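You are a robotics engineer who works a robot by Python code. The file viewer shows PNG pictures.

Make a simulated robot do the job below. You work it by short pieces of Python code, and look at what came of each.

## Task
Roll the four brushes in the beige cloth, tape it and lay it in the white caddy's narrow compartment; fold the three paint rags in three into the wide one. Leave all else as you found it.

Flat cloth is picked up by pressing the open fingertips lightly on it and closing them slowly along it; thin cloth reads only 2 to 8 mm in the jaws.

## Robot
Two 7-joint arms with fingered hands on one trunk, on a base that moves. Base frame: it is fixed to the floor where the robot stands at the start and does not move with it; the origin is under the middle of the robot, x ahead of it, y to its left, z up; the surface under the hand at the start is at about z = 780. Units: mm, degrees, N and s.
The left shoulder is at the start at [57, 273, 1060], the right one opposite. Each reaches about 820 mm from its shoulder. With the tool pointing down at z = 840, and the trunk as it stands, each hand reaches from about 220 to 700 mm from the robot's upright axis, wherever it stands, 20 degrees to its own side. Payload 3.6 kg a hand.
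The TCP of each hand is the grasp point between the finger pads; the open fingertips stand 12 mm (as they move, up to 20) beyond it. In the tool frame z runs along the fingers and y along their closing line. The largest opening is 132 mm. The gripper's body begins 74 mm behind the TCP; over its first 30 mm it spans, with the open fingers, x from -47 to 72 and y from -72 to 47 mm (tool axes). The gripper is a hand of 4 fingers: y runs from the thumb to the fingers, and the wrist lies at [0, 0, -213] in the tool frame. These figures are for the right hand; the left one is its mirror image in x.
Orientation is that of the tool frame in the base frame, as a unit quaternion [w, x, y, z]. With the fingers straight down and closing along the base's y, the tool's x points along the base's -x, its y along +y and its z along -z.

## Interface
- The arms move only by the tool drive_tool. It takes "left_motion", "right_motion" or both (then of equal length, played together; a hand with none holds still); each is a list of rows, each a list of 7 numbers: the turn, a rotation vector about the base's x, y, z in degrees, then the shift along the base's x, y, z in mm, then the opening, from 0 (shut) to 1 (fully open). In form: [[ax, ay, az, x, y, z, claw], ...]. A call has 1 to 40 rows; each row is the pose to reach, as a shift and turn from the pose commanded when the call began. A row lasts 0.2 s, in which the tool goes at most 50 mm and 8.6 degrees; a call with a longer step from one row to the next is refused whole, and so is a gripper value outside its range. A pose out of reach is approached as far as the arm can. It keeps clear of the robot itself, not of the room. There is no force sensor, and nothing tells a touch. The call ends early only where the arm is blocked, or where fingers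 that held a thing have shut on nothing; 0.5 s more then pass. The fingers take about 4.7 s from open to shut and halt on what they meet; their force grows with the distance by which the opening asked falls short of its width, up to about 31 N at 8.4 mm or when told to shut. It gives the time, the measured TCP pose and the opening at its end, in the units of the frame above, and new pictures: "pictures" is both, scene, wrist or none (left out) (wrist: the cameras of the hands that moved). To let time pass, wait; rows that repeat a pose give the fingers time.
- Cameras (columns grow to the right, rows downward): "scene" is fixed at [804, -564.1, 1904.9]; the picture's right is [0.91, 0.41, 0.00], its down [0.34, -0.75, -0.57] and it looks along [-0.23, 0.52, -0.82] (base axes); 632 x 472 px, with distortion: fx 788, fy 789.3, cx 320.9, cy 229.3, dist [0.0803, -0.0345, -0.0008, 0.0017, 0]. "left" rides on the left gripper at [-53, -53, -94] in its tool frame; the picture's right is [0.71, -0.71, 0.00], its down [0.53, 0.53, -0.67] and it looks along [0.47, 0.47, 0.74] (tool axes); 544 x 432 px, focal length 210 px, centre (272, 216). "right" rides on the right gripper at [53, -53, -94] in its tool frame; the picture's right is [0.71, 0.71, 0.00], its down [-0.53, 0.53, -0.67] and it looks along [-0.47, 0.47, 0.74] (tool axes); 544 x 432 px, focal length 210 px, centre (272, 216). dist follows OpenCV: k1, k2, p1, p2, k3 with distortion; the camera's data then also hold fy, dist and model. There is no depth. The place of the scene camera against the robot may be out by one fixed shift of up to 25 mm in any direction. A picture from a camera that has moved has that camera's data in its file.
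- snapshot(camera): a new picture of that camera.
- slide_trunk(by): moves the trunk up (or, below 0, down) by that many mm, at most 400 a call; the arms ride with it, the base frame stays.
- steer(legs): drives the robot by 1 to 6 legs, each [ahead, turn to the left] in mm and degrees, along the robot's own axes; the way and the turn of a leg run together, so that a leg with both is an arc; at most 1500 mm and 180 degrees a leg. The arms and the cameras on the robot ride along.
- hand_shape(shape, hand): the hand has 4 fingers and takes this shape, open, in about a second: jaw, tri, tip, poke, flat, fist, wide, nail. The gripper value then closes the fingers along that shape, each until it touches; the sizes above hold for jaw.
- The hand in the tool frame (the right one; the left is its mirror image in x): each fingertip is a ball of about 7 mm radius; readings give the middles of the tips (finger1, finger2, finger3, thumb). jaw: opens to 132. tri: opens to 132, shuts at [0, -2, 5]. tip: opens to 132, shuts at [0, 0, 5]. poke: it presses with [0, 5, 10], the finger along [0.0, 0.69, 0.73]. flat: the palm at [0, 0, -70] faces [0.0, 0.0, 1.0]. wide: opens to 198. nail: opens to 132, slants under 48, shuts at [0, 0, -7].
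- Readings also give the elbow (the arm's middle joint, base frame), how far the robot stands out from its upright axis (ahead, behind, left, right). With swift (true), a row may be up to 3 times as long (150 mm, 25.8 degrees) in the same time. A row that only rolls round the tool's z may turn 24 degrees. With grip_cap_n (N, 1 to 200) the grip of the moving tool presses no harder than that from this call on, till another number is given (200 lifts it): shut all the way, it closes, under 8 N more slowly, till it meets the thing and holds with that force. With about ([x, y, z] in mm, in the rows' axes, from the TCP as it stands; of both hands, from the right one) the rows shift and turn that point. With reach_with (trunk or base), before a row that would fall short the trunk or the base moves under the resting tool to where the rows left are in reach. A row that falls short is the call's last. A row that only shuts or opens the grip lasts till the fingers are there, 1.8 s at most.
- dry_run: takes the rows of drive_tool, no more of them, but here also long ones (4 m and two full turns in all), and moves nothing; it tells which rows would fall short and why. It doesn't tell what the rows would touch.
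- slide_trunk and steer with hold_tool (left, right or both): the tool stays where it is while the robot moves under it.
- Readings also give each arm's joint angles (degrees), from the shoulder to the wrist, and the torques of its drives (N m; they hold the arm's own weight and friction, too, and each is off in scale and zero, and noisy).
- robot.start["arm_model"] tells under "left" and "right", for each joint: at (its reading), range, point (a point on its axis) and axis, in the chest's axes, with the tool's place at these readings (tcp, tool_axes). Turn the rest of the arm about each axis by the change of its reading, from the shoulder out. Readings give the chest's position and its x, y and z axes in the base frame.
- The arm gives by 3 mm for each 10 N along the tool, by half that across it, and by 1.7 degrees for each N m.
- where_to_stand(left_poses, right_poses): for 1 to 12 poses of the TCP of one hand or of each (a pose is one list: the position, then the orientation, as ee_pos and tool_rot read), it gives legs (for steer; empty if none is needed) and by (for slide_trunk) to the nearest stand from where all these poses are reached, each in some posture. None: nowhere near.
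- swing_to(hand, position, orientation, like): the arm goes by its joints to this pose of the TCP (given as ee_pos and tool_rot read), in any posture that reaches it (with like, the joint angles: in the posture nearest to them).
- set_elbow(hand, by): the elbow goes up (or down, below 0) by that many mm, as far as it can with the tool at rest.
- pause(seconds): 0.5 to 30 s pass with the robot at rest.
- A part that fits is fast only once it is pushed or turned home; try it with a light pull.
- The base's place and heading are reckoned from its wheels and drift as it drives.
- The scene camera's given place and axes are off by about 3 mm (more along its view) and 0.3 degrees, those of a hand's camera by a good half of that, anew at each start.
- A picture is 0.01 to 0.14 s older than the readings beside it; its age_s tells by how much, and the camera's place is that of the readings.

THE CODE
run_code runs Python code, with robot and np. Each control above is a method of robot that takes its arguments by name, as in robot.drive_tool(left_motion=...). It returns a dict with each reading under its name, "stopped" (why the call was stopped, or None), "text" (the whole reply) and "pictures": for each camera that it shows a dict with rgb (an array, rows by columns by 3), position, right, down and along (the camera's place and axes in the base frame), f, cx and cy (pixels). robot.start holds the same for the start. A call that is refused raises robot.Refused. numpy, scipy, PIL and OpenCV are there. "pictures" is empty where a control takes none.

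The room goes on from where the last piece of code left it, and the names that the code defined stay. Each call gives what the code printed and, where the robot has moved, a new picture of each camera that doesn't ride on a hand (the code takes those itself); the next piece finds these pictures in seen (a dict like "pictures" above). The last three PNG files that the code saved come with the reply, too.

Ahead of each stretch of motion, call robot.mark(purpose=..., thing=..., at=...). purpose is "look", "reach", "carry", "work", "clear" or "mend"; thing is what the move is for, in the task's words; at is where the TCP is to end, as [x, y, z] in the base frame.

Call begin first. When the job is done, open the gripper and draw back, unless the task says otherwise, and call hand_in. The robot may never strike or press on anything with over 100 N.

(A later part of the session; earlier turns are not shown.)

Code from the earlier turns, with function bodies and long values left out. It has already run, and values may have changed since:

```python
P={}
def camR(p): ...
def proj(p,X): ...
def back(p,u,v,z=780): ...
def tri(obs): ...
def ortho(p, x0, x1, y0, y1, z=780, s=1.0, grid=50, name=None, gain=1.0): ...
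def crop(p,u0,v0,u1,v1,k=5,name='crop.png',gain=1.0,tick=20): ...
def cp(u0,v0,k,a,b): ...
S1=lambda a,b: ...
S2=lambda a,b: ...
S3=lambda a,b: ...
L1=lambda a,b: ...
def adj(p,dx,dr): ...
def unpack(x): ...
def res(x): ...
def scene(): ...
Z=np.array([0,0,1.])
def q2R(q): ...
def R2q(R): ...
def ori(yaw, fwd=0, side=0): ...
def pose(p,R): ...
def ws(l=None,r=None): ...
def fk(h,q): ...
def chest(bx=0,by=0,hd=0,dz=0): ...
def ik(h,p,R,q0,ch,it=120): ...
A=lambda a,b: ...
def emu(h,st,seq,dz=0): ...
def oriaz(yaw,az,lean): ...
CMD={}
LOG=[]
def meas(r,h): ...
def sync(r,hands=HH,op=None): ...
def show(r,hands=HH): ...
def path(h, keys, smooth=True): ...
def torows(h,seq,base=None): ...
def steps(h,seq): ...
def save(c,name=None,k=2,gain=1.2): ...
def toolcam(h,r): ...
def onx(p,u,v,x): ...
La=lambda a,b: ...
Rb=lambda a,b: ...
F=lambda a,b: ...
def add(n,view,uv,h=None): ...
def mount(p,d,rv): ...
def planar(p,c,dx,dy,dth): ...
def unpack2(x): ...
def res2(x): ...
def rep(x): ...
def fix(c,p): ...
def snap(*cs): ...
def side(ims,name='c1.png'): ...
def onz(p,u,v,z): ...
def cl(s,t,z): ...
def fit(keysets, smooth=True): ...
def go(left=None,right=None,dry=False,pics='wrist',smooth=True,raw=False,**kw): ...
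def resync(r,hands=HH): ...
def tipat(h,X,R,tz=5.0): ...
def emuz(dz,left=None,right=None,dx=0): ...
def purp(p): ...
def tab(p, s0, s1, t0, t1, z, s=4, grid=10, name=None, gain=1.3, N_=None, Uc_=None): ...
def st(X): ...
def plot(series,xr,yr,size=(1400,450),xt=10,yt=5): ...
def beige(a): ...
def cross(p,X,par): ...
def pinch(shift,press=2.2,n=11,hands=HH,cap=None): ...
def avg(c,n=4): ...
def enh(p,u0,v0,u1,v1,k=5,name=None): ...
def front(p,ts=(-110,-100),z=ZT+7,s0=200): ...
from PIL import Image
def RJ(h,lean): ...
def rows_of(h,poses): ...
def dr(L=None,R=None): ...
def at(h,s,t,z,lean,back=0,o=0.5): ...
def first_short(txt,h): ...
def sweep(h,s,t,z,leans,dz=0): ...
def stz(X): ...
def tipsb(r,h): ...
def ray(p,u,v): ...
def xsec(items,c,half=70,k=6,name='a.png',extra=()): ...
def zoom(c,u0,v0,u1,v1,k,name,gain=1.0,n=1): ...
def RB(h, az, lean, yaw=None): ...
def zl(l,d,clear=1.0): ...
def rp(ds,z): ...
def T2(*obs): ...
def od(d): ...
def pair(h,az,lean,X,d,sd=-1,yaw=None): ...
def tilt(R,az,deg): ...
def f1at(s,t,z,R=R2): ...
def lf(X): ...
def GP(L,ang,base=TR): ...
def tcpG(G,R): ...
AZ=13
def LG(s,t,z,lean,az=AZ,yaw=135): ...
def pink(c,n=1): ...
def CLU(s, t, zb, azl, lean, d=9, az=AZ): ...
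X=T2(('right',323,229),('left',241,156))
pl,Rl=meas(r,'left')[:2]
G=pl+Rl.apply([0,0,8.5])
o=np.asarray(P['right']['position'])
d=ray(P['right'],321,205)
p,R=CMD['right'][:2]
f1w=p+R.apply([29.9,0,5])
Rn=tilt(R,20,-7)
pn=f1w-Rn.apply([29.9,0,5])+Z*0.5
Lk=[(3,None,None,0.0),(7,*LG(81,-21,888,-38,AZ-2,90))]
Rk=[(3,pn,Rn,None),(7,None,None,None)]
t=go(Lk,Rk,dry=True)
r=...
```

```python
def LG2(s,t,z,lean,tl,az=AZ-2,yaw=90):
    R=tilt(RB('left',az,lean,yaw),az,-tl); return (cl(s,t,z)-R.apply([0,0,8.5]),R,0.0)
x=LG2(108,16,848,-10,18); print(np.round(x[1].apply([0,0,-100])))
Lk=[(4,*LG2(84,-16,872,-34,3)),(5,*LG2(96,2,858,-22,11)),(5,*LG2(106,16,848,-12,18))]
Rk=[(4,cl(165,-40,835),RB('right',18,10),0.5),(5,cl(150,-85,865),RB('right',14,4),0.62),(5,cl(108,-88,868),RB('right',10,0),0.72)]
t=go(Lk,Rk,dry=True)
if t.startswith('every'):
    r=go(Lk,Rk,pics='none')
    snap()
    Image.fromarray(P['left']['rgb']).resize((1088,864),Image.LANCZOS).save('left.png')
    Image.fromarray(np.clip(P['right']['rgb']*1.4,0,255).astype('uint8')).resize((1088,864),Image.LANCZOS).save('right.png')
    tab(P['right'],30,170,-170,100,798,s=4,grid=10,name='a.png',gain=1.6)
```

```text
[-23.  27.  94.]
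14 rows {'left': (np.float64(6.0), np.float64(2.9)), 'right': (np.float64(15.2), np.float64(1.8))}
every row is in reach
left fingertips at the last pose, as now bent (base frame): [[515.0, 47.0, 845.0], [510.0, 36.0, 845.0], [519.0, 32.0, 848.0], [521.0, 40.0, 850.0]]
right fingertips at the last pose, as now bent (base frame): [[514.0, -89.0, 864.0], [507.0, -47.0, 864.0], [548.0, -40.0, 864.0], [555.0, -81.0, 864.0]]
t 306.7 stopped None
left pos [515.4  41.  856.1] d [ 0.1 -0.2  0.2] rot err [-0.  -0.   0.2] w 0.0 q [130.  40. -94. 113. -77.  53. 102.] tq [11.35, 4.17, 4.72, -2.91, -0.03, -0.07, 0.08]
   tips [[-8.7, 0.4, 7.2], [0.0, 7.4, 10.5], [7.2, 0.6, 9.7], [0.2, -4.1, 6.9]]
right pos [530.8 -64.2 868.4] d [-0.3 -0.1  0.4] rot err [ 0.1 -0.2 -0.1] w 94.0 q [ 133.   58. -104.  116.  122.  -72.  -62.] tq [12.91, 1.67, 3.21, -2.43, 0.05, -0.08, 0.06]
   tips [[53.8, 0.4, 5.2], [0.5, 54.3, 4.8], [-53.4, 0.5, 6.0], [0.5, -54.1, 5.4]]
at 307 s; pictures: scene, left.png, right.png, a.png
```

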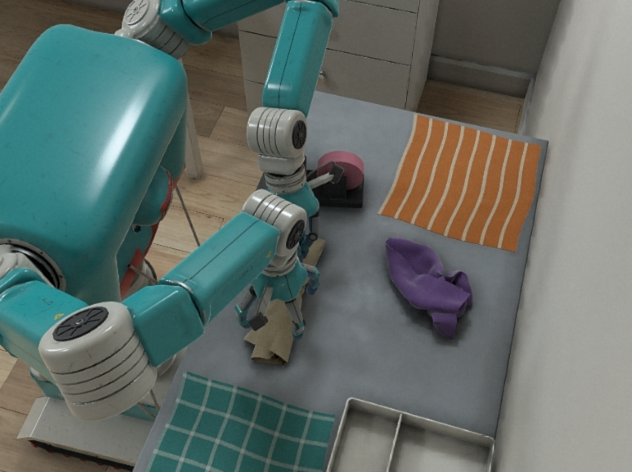

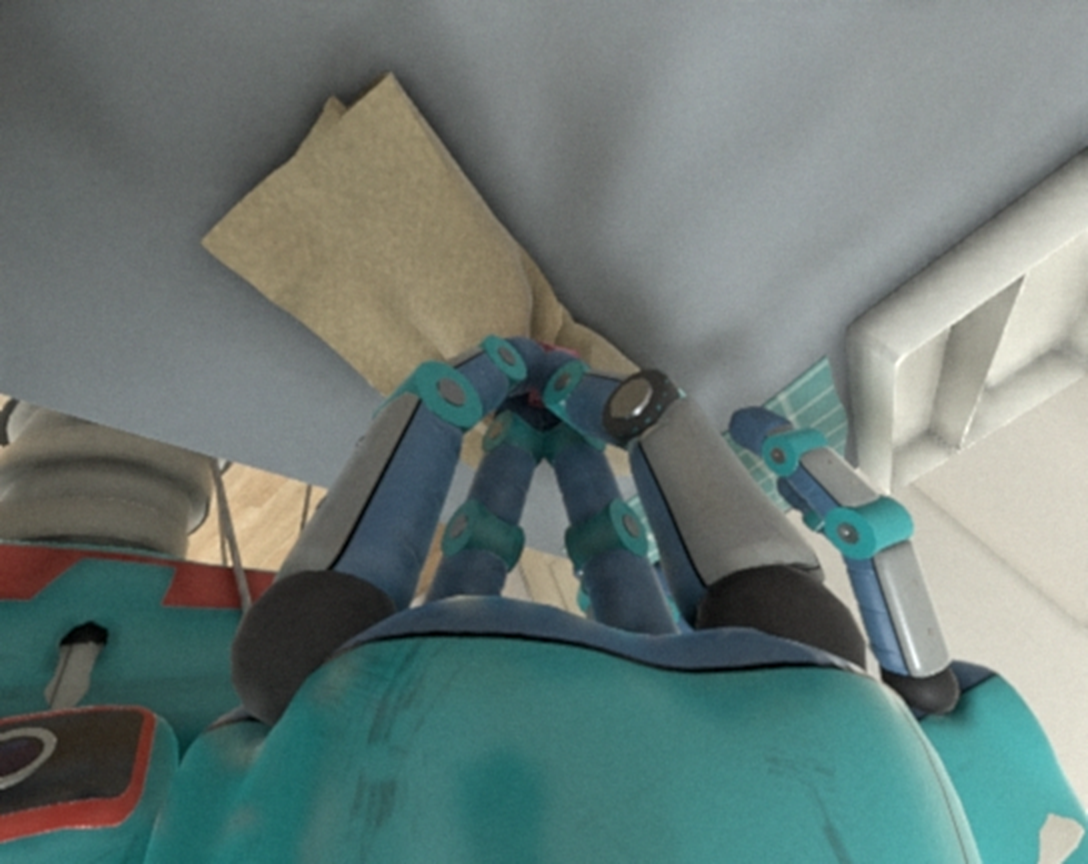

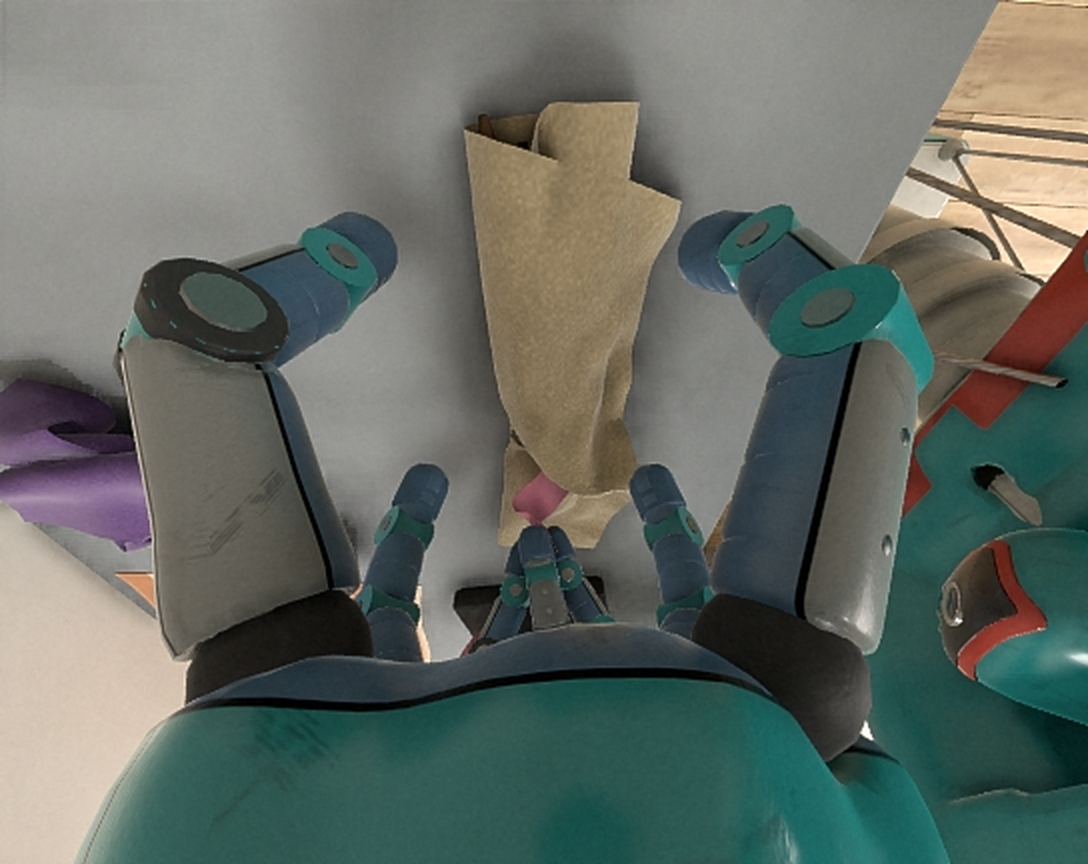

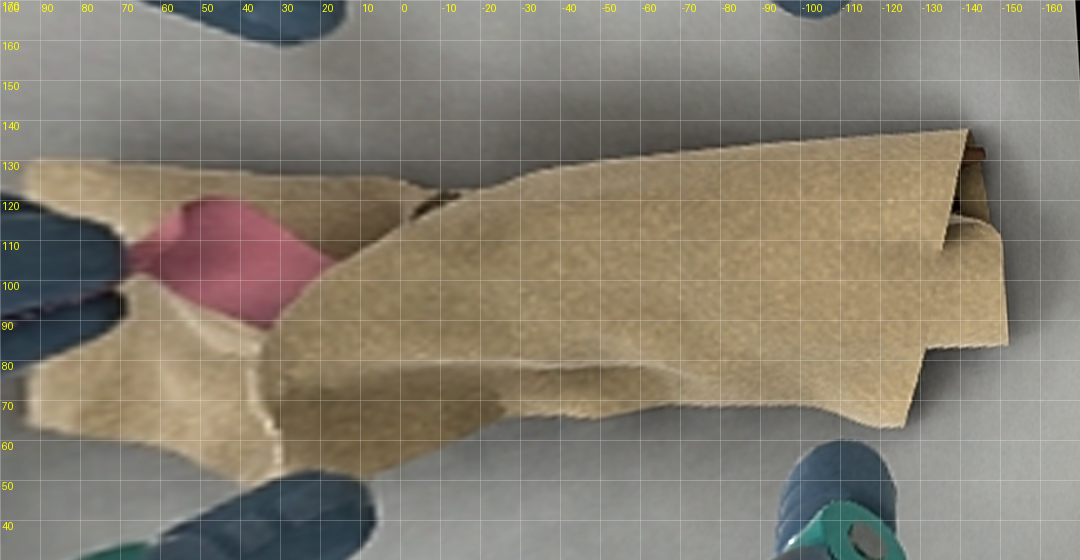

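```python
R0=RB('right',10,0); pg=cl(103,-66,795.8)
robot.mark(purpose='mend',thing='rolled beige cloth',at=[float(x) for x in pg])
Rk=[(4,cl(103,-72,832),R0,0.72),(5,pg,R0,0.70)]
t=go(None,Rk,dry=True)
if t.startswith('every'):
    r=go(None,Rk,pics='none')
    snap('right'); i1=Image.fromarray(np.clip(P['right']['rgb']*1.4,0,255).astype('uint8'))
    r=robot.drive_tool(right_motion=[[0,0,0,0,0,0,0.0]]*2,grip_cap_n=8); LOG.append(r); CMD['right'][2]=0.0; show(r,('right',))
    snap()
    side([i1,Image.fromarray(P['left']['rgb'])],'a.png')
    Image.fromarray(np.clip(P['right']['rgb']*1.4,0,255).astype('uint8')).resize((1088,864),Image.LANCZOS).save('right.png')
    zoom('scene',220,220,360,380,6,'b.png',1.3)
```

```text
9 rows {'right': (np.float64(11.0), np.float64(0.0))}
every row is in reach
right fingertips at the last pose, as now bent (base frame): [[493.0, -87.0, 791.0], [480.0, -12.0, 791.0], [555.0, 1.0, 790.0], [568.0, -74.0, 791.0]]
t 310.1 stopped None
right pos [524.  -42.5 796.3] d [0.3 0.3 0.5] rot err [ 0.2 -0.  -0.1] w 94.0 q [ 128.   51. -107.  118.  114.  -62.  -55.] tq [15.14, 4.32, 3.14, -1.0, 0.04, -0.07, -0.03]
   tips [[52.2, 0.3, 5.6], [0.4, 52.9, 4.5], [-53.4, 0.5, 6.0], [-0.4, -52.6, 4.8]]
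t 313.2 stopped None
right pos [524.  -42.3 798.9] d [0.3 0.5 3.1] rot err [ 0.2 -0.3  0. ] w 45.2 q [ 128.   51. -107.  118.  114.  -62.  -55.] tq [12.58, 3.03, 2.21, -1.17, 0.05, 0.02, 0.08]
   tips [[28.1, 0.0, 5.7], [-0.6, 28.4, 4.4], [-26.3, 0.3, 4.5], [-0.4, -29.0, 5.4]]
at 314 s; pictures: scene, a.png, right.png, b.png
```

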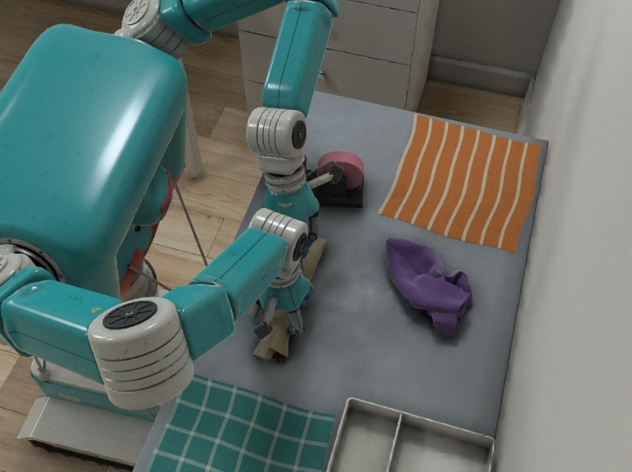

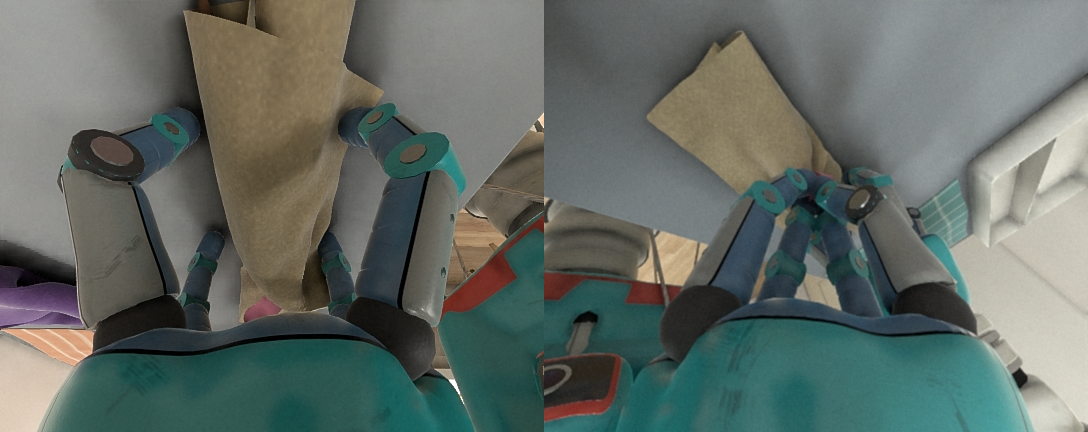

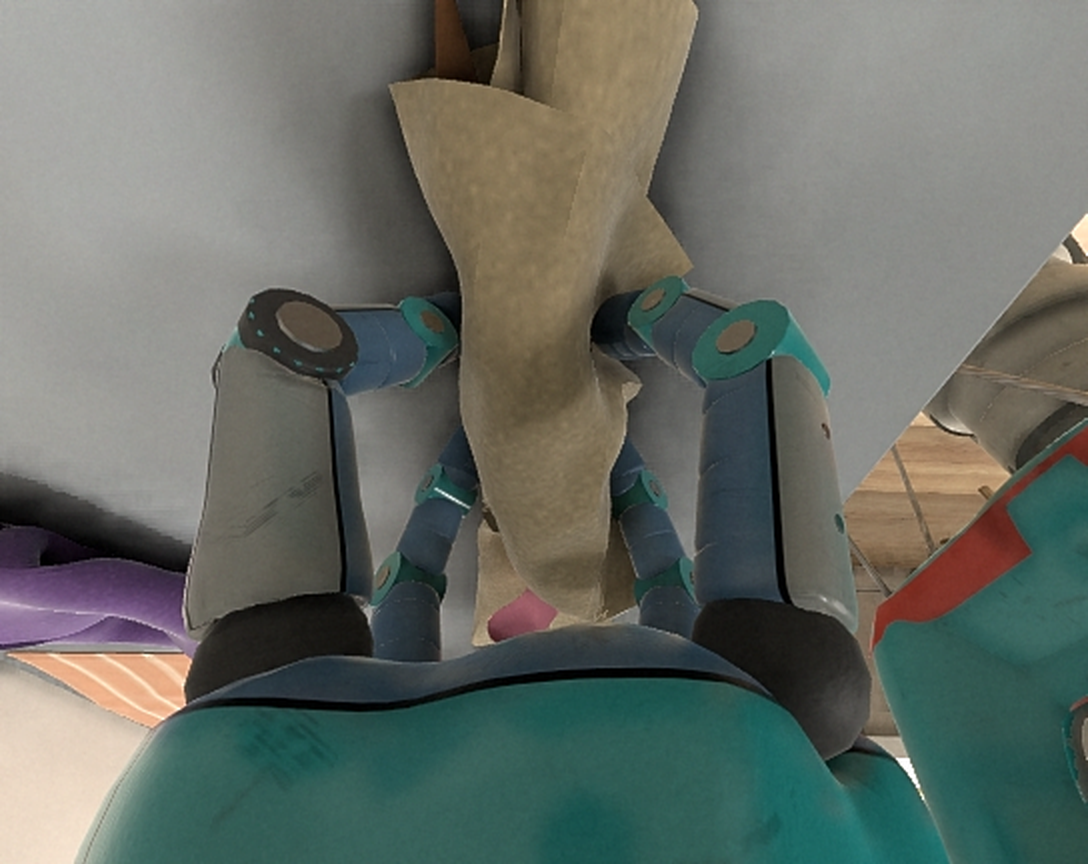

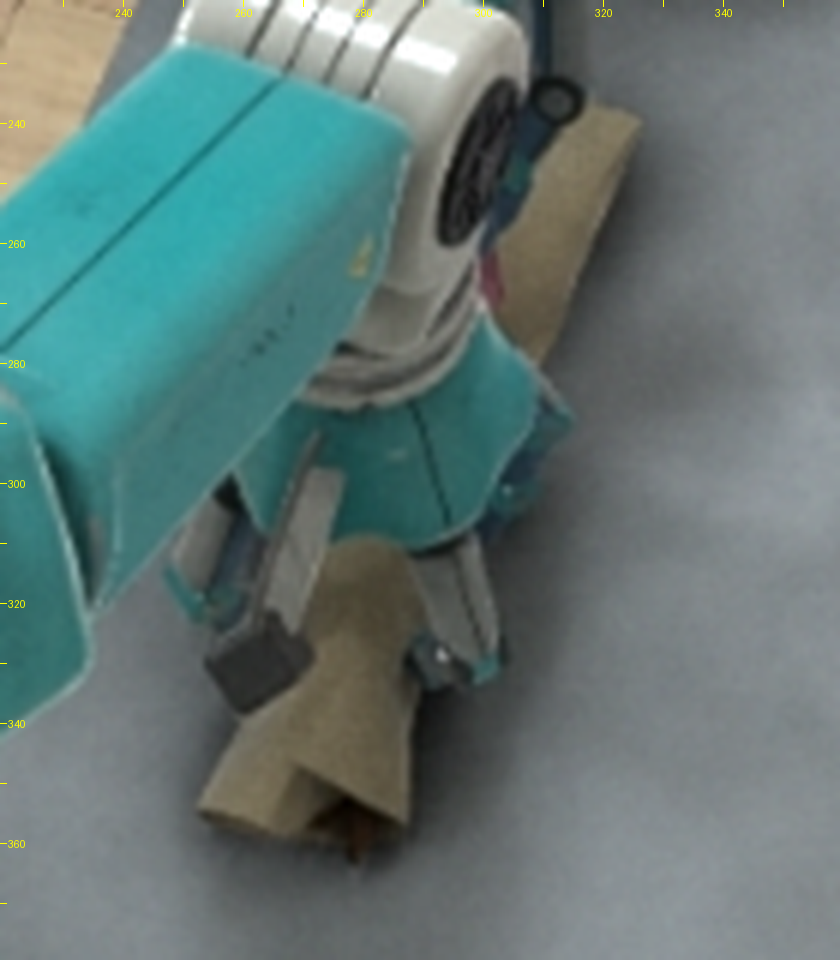

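```python
Lk=[(8,*LG2(130,56,846,-4,24))]
t=go(Lk,None,dry=True)
if t.startswith('every'):
    r=go(Lk,None,pics='none',grip_cap_n=18); show(r,('right',))
    snap()
    Image.fromarray(P['left']['rgb']).resize((1088,864),Image.LANCZOS).save('left.png')
    Image.fromarray(np.clip(P['right']['rgb']*1.4,0,255).astype('uint8')).resize((1088,864),Image.LANCZOS).save('right.png')
    zoom('scene',250,210,360,320,8,'b.png',1.3)
```

```text
8 rows {'left': (np.float64(6.0), np.float64(1.2))}
every row is in reach
left fingertips at the last pose, as now bent (base frame): [[535.0, 90.0, 842.0], [529.0, 79.0, 844.0], [538.0, 74.0, 847.0], [540.0, 83.0, 847.0]]
t 318.2 stopped None
left pos [535.4  84.4 853.5] d [-0.3 -0.3 -0.2] rot err [ 0.1 -0.   0.1] w 0.0 q [120.  50. -91. 111. -69.  52.  84.] tq [12.48, 3.31, 4.91, -2.45, -0.01, -0.22, 0.14]
   tips [[-8.1, -0.4, 7.5], [-0.3, 7.1, 9.9], [5.9, -0.2, 10.8], [-0.1, -3.0, 6.1]]
t 318.2 stopped None
right pos [524.  -42.3 799. ] d [0.3 0.5 3.2] rot err [ 0.2 -0.3 -0.1] w 45.2 q [ 128.   51. -107.  118.  114.  -62.  -55.] tq [12.42, 2.72, 2.04, -1.24, 0.0, 0.04, 0.02]
   tips [[28.1, 0.0, 5.7], [-0.6, 28.4, 4.4], [-26.3, 0.3, 4.5], [-0.4, -29.0, 5.4]]
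at 319 s; pictures: scene, left.png, right.png, b.png
```

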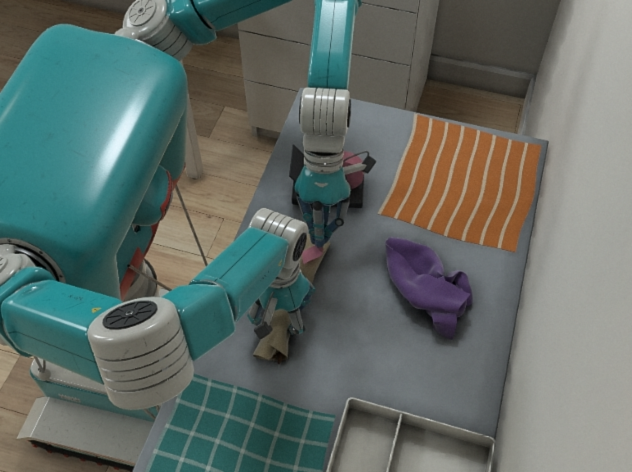

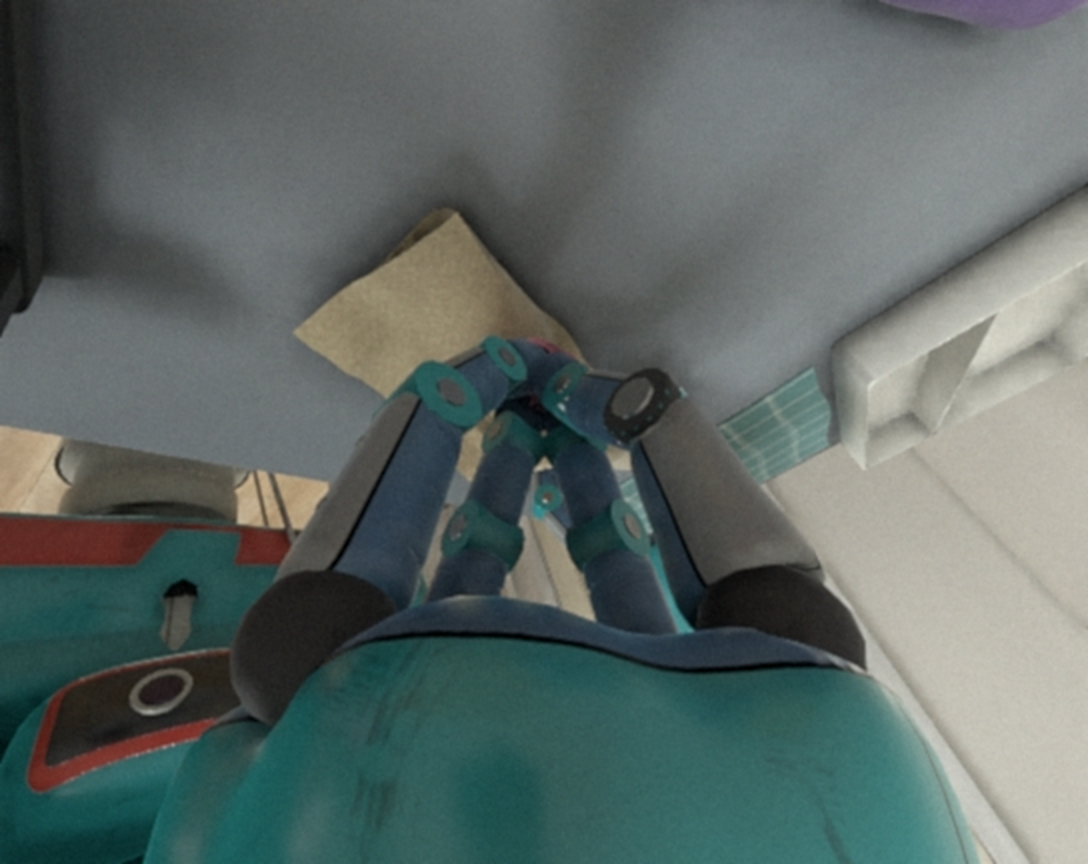

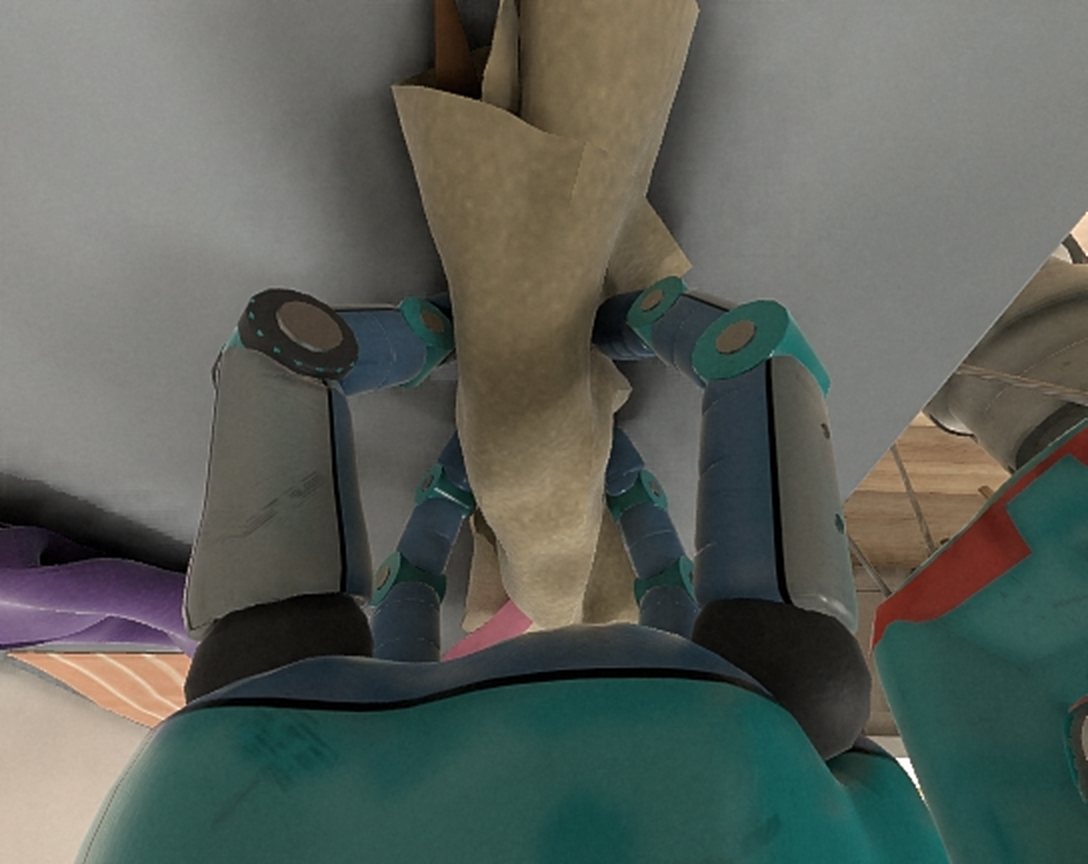

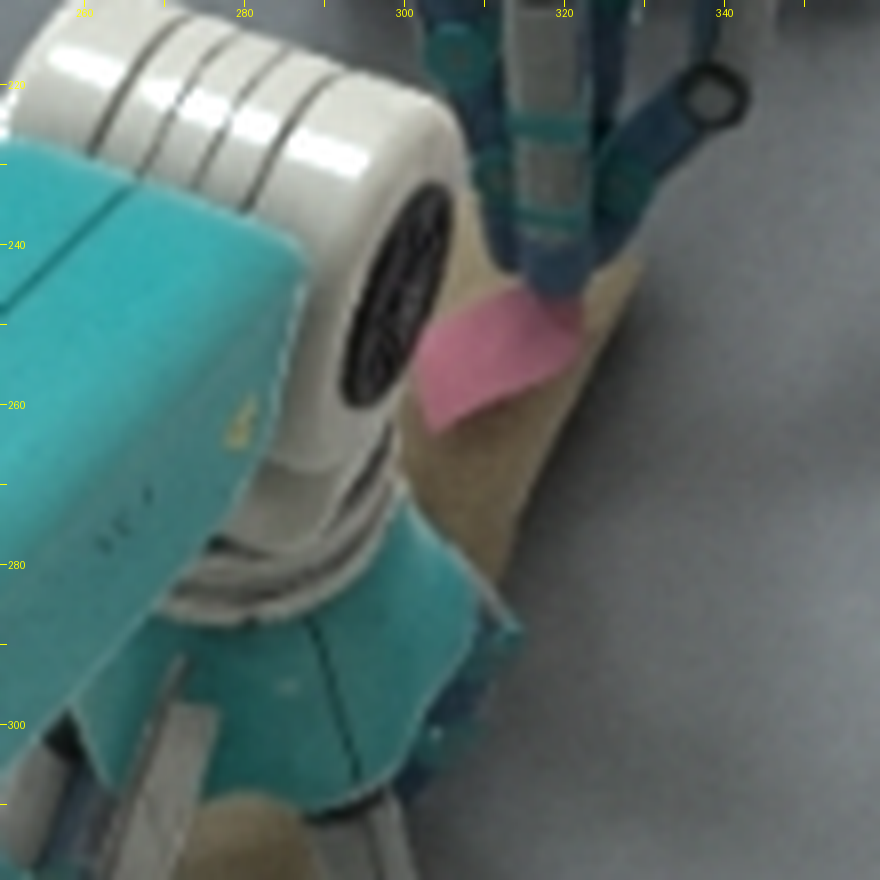

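```python
import inspect
snap()
from PIL import Image
for c in ['scene','left','right']:
    Image.fromarray(P[c]['rgb']).resize((P[c]['rgb'].shape[1]*2,P[c]['rgb'].shape[0]*2),Image.LANCZOS).save(f'{c}_now.png')
print(CMD)
```

```text
{'left': [array([535.70746341,  84.71430313, 853.74622091]), Rotation.from_matrix(array([[ 0.17431269, -0.97382226,  0.14589481],
                            [-0.89676105, -0.21819543, -0.384981  ],
                            [ 0.40673664, -0.06372571, -0.91132011]])), 0.0], 'right': [array([523.7150452 , -42.80738265, 795.8       ]), Rotation.from_matrix(array([[-0.57357644, -0.81915204,  0.        ],
                            [-0.81915204,  0.57357644,  0.        ],
                            [-0.        ,  0.        , -1.        ]])), 0.0]}
at 321 s; pictures: scene_now.png, left_now.png, right_now.png
```

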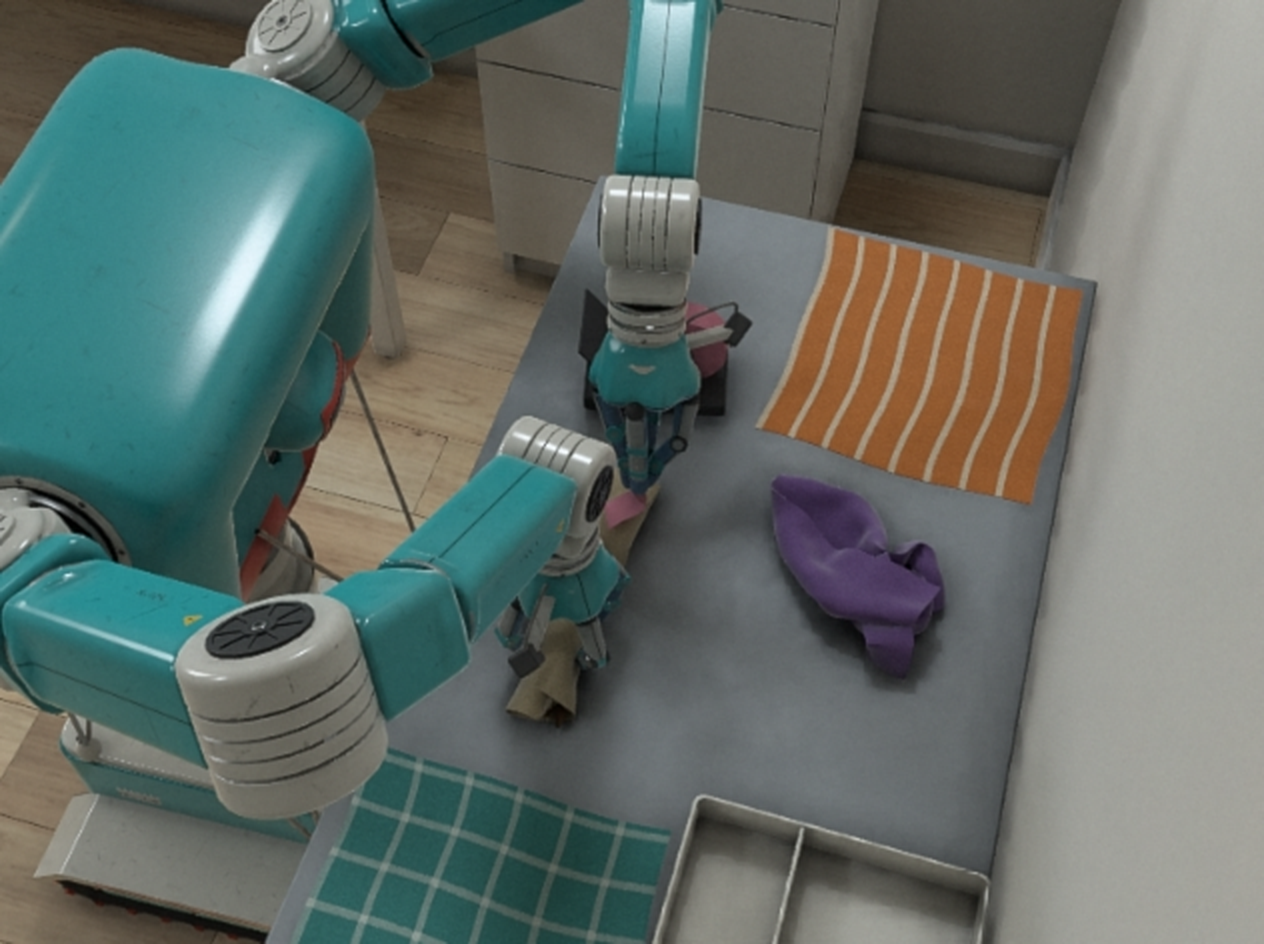

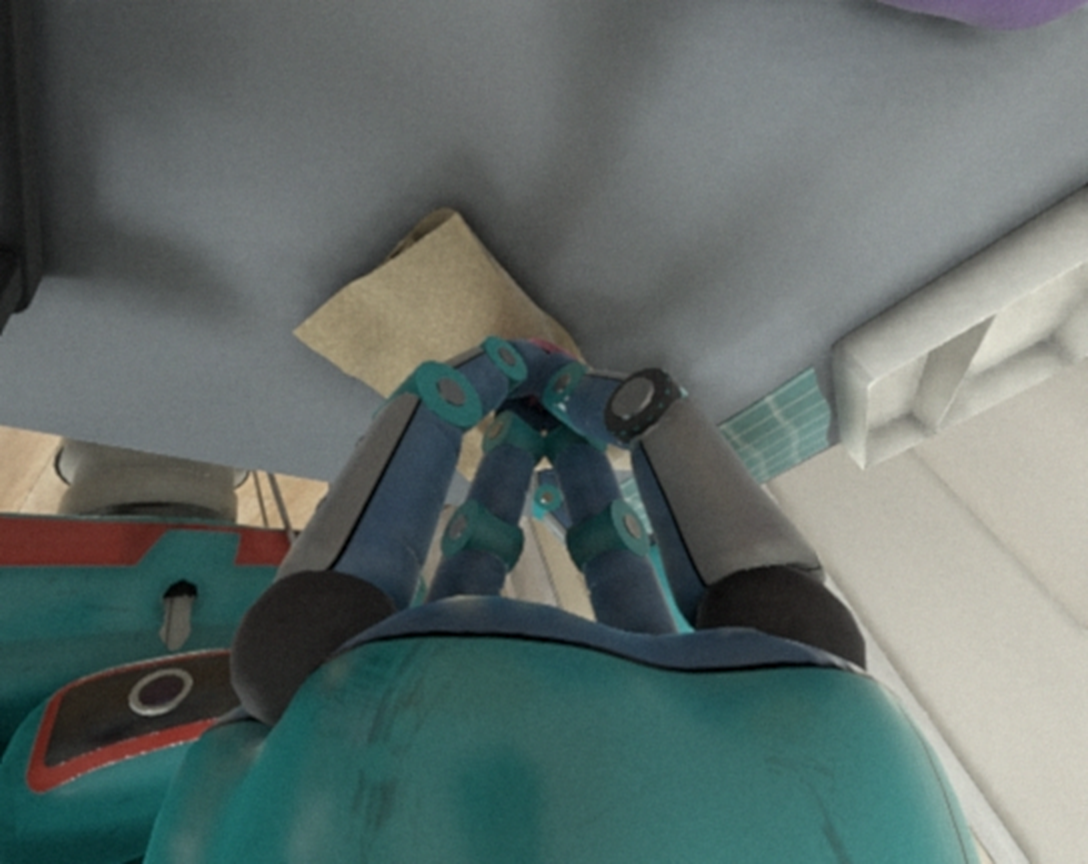

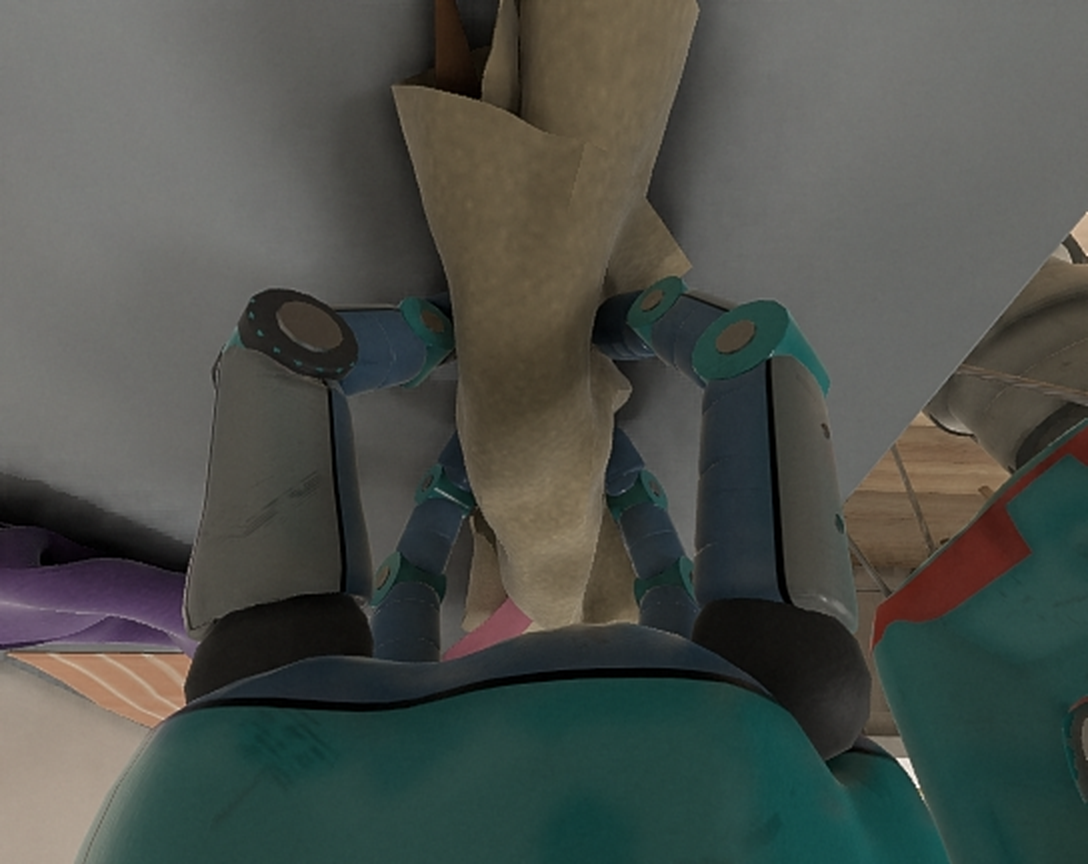

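```python
a=zoom('scene',270,215,350,305,10,None,1.4,n=6)
b=zoom('right',200,270,330,345,7,None,1.6,n=4)
side([a,b],'c1.png')
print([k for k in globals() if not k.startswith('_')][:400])
print(len(LOG))
print(LOG[-1]['text'][:1500])
```

```text
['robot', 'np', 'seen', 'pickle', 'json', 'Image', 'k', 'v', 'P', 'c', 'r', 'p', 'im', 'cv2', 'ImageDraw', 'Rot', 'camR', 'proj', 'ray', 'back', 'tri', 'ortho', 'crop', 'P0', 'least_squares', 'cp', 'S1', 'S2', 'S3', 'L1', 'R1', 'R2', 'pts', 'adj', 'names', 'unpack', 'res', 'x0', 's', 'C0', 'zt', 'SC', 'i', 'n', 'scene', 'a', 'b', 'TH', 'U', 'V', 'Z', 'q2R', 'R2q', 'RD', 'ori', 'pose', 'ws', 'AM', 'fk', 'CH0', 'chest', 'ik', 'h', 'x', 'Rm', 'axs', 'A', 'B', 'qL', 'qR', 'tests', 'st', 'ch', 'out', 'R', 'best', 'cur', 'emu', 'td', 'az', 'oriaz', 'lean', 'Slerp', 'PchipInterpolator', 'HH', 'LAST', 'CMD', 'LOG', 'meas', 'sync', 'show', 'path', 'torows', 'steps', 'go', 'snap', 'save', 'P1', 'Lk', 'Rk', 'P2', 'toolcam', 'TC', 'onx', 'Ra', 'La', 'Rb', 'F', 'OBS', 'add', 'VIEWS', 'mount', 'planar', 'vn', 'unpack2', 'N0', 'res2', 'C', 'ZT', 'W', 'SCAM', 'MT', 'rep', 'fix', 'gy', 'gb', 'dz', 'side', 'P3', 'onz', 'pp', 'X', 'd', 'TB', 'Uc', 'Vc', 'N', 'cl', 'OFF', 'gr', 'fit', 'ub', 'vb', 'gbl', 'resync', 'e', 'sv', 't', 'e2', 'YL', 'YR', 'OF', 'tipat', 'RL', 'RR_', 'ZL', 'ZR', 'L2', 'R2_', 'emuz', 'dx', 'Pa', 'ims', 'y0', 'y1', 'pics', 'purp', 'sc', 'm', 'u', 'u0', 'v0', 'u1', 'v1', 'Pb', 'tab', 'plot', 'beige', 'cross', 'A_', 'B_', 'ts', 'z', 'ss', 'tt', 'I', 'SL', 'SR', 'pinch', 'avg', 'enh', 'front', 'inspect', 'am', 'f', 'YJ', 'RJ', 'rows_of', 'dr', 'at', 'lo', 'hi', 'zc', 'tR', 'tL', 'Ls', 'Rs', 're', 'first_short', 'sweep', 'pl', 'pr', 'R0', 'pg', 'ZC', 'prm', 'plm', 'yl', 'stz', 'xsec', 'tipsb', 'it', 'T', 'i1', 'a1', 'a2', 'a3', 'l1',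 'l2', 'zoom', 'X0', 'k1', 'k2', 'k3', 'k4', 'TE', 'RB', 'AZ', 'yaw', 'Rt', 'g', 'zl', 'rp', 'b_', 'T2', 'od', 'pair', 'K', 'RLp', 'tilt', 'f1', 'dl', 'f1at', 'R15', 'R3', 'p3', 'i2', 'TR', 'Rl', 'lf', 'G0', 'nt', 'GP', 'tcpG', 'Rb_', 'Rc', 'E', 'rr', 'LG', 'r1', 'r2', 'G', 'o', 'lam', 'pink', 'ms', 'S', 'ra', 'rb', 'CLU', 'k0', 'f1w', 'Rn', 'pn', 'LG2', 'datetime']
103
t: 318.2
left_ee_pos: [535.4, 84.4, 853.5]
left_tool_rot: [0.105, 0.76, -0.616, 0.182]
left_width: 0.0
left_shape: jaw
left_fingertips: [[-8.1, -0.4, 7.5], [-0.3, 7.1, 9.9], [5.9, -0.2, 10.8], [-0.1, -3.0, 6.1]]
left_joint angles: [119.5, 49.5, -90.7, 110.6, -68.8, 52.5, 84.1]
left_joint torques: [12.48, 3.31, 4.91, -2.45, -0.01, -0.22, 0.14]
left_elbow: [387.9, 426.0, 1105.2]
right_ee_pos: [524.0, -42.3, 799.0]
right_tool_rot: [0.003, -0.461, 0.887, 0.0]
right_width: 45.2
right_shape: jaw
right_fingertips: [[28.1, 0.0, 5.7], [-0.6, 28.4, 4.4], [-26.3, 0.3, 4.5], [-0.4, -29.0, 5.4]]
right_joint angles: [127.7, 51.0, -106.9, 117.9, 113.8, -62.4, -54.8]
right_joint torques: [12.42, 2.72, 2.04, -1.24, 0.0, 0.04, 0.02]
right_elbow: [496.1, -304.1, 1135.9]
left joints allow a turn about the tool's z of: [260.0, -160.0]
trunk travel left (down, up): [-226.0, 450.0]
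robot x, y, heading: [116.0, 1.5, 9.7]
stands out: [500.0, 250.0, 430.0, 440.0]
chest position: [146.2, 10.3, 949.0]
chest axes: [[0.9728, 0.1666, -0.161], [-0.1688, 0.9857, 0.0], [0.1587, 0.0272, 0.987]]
at 325 s; pictures: c1.png
```

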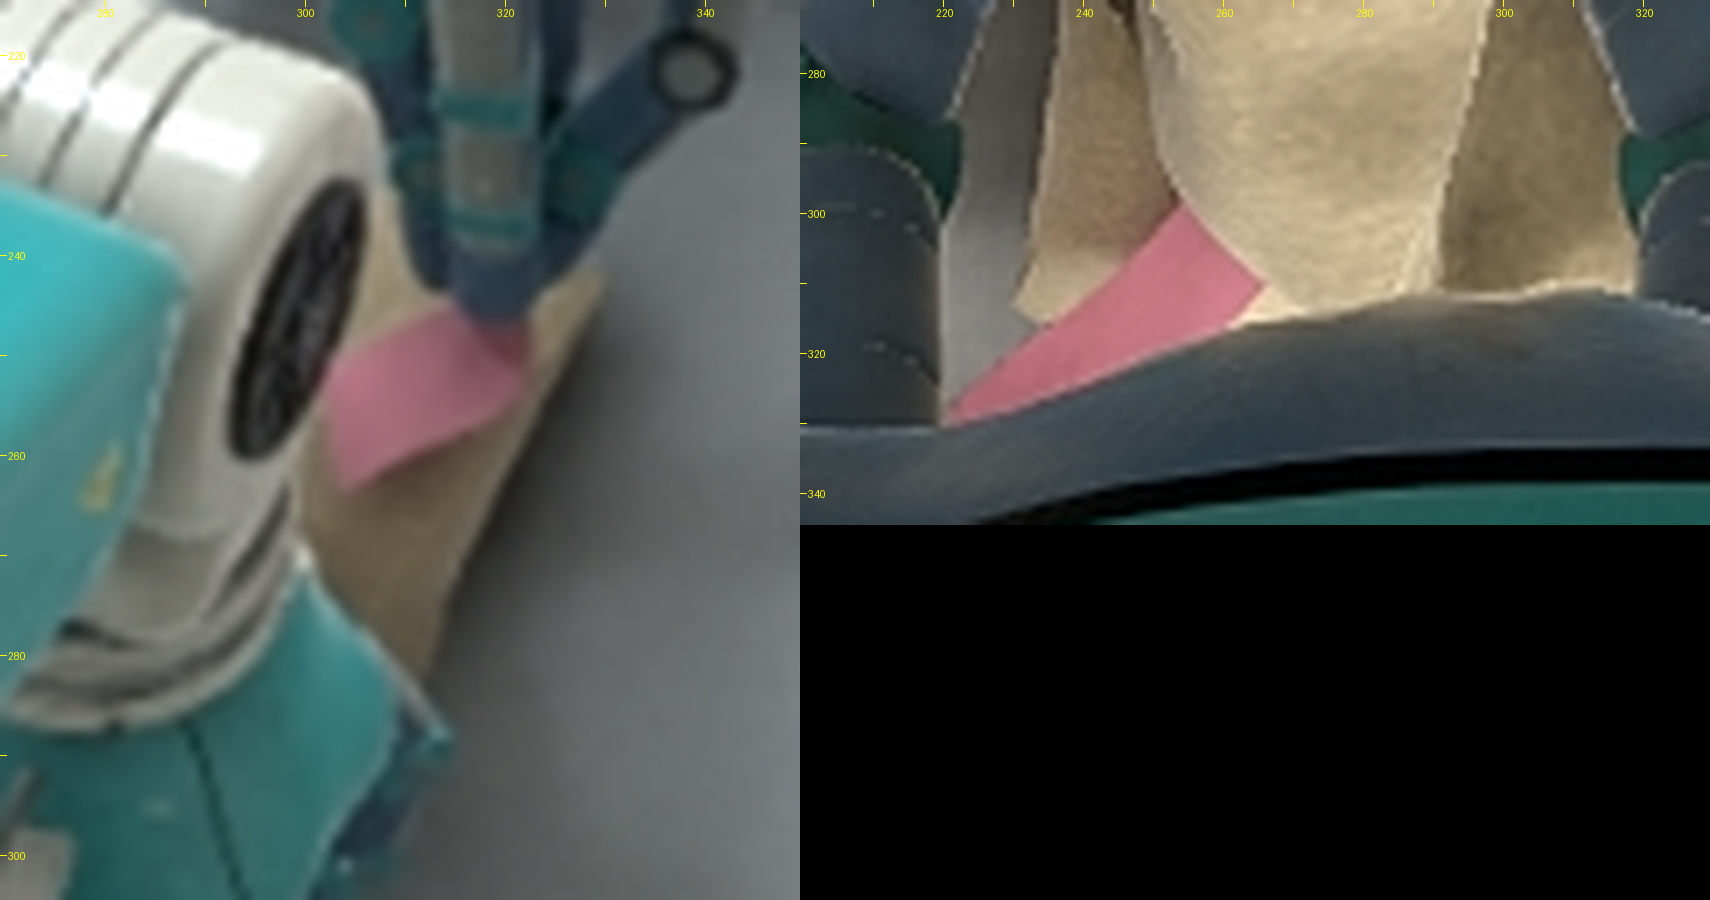

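```python
robot.mark(purpose='mend',thing='tape',at=list(map(float,LG2(140,72,852,-4,24)[0])))
r=go([(5,*LG2(140,72,852,-4,24))],None,pics='none')
snap()
a=zoom('scene',270,205,360,305,8,None,1.4,n=4)
b=zoom('right',170,230,350,345,5,None,1.6,n=2)
side([a,b],'c1.png')
Image.fromarray(P['left']['rgb']).resize((1088,864),Image.LANCZOS).save('l.png')
show(r)
```

```text
t 326.4 stopped None
left pos [543.8 101.3 859.8] d [-0.1 -0.4  0.1] rot err [ 0.1 -0.   0.2] w 0.0 q [119.  52. -90. 110. -67.  54.  80.] tq [12.02, 3.65, 4.92, -1.52, -0.02, -0.36, 0.16]
   tips [[-8.1, -0.4, 7.5], [-0.3, 7.1, 9.9], [5.9, -0.2, 10.8], [-0.1, -3.0, 6.1]]
t 326.4 stopped None
left pos [543.8 101.3 859.8] d [-0.1 -0.4  0.1] rot err [ 0.1 -0.   0.2] w 0.0 q [119.  52. -90. 110. -67.  54.  80.] tq [12.02, 3.65, 4.92, -1.52, -0.02, -0.36, 0.16]
   tips [[-8.1, -0.4, 7.5], [-0.3, 7.1, 9.9], [5.9, -0.2, 10.8], [-0.1, -3.0, 6.1]]
right pos [524.  -42.3 799. ] d [0.3 0.5 3.2] rot err [ 0.1 -0.2 -0.1] w 45.2 q [ 128.   51. -107.  118.  114.  -62.  -55.] tq [12.27, 3.04, 1.88, -1.04, 0.02, 0.1, 0.08]
   tips [[28.1, 0.0, 5.7], [-0.6, 28.4, 4.4], [-26.3, 0.3, 4.5], [-0.4, -29.0, 5.4]]
at 327 s; pictures: scene, c1.png, l.png
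```

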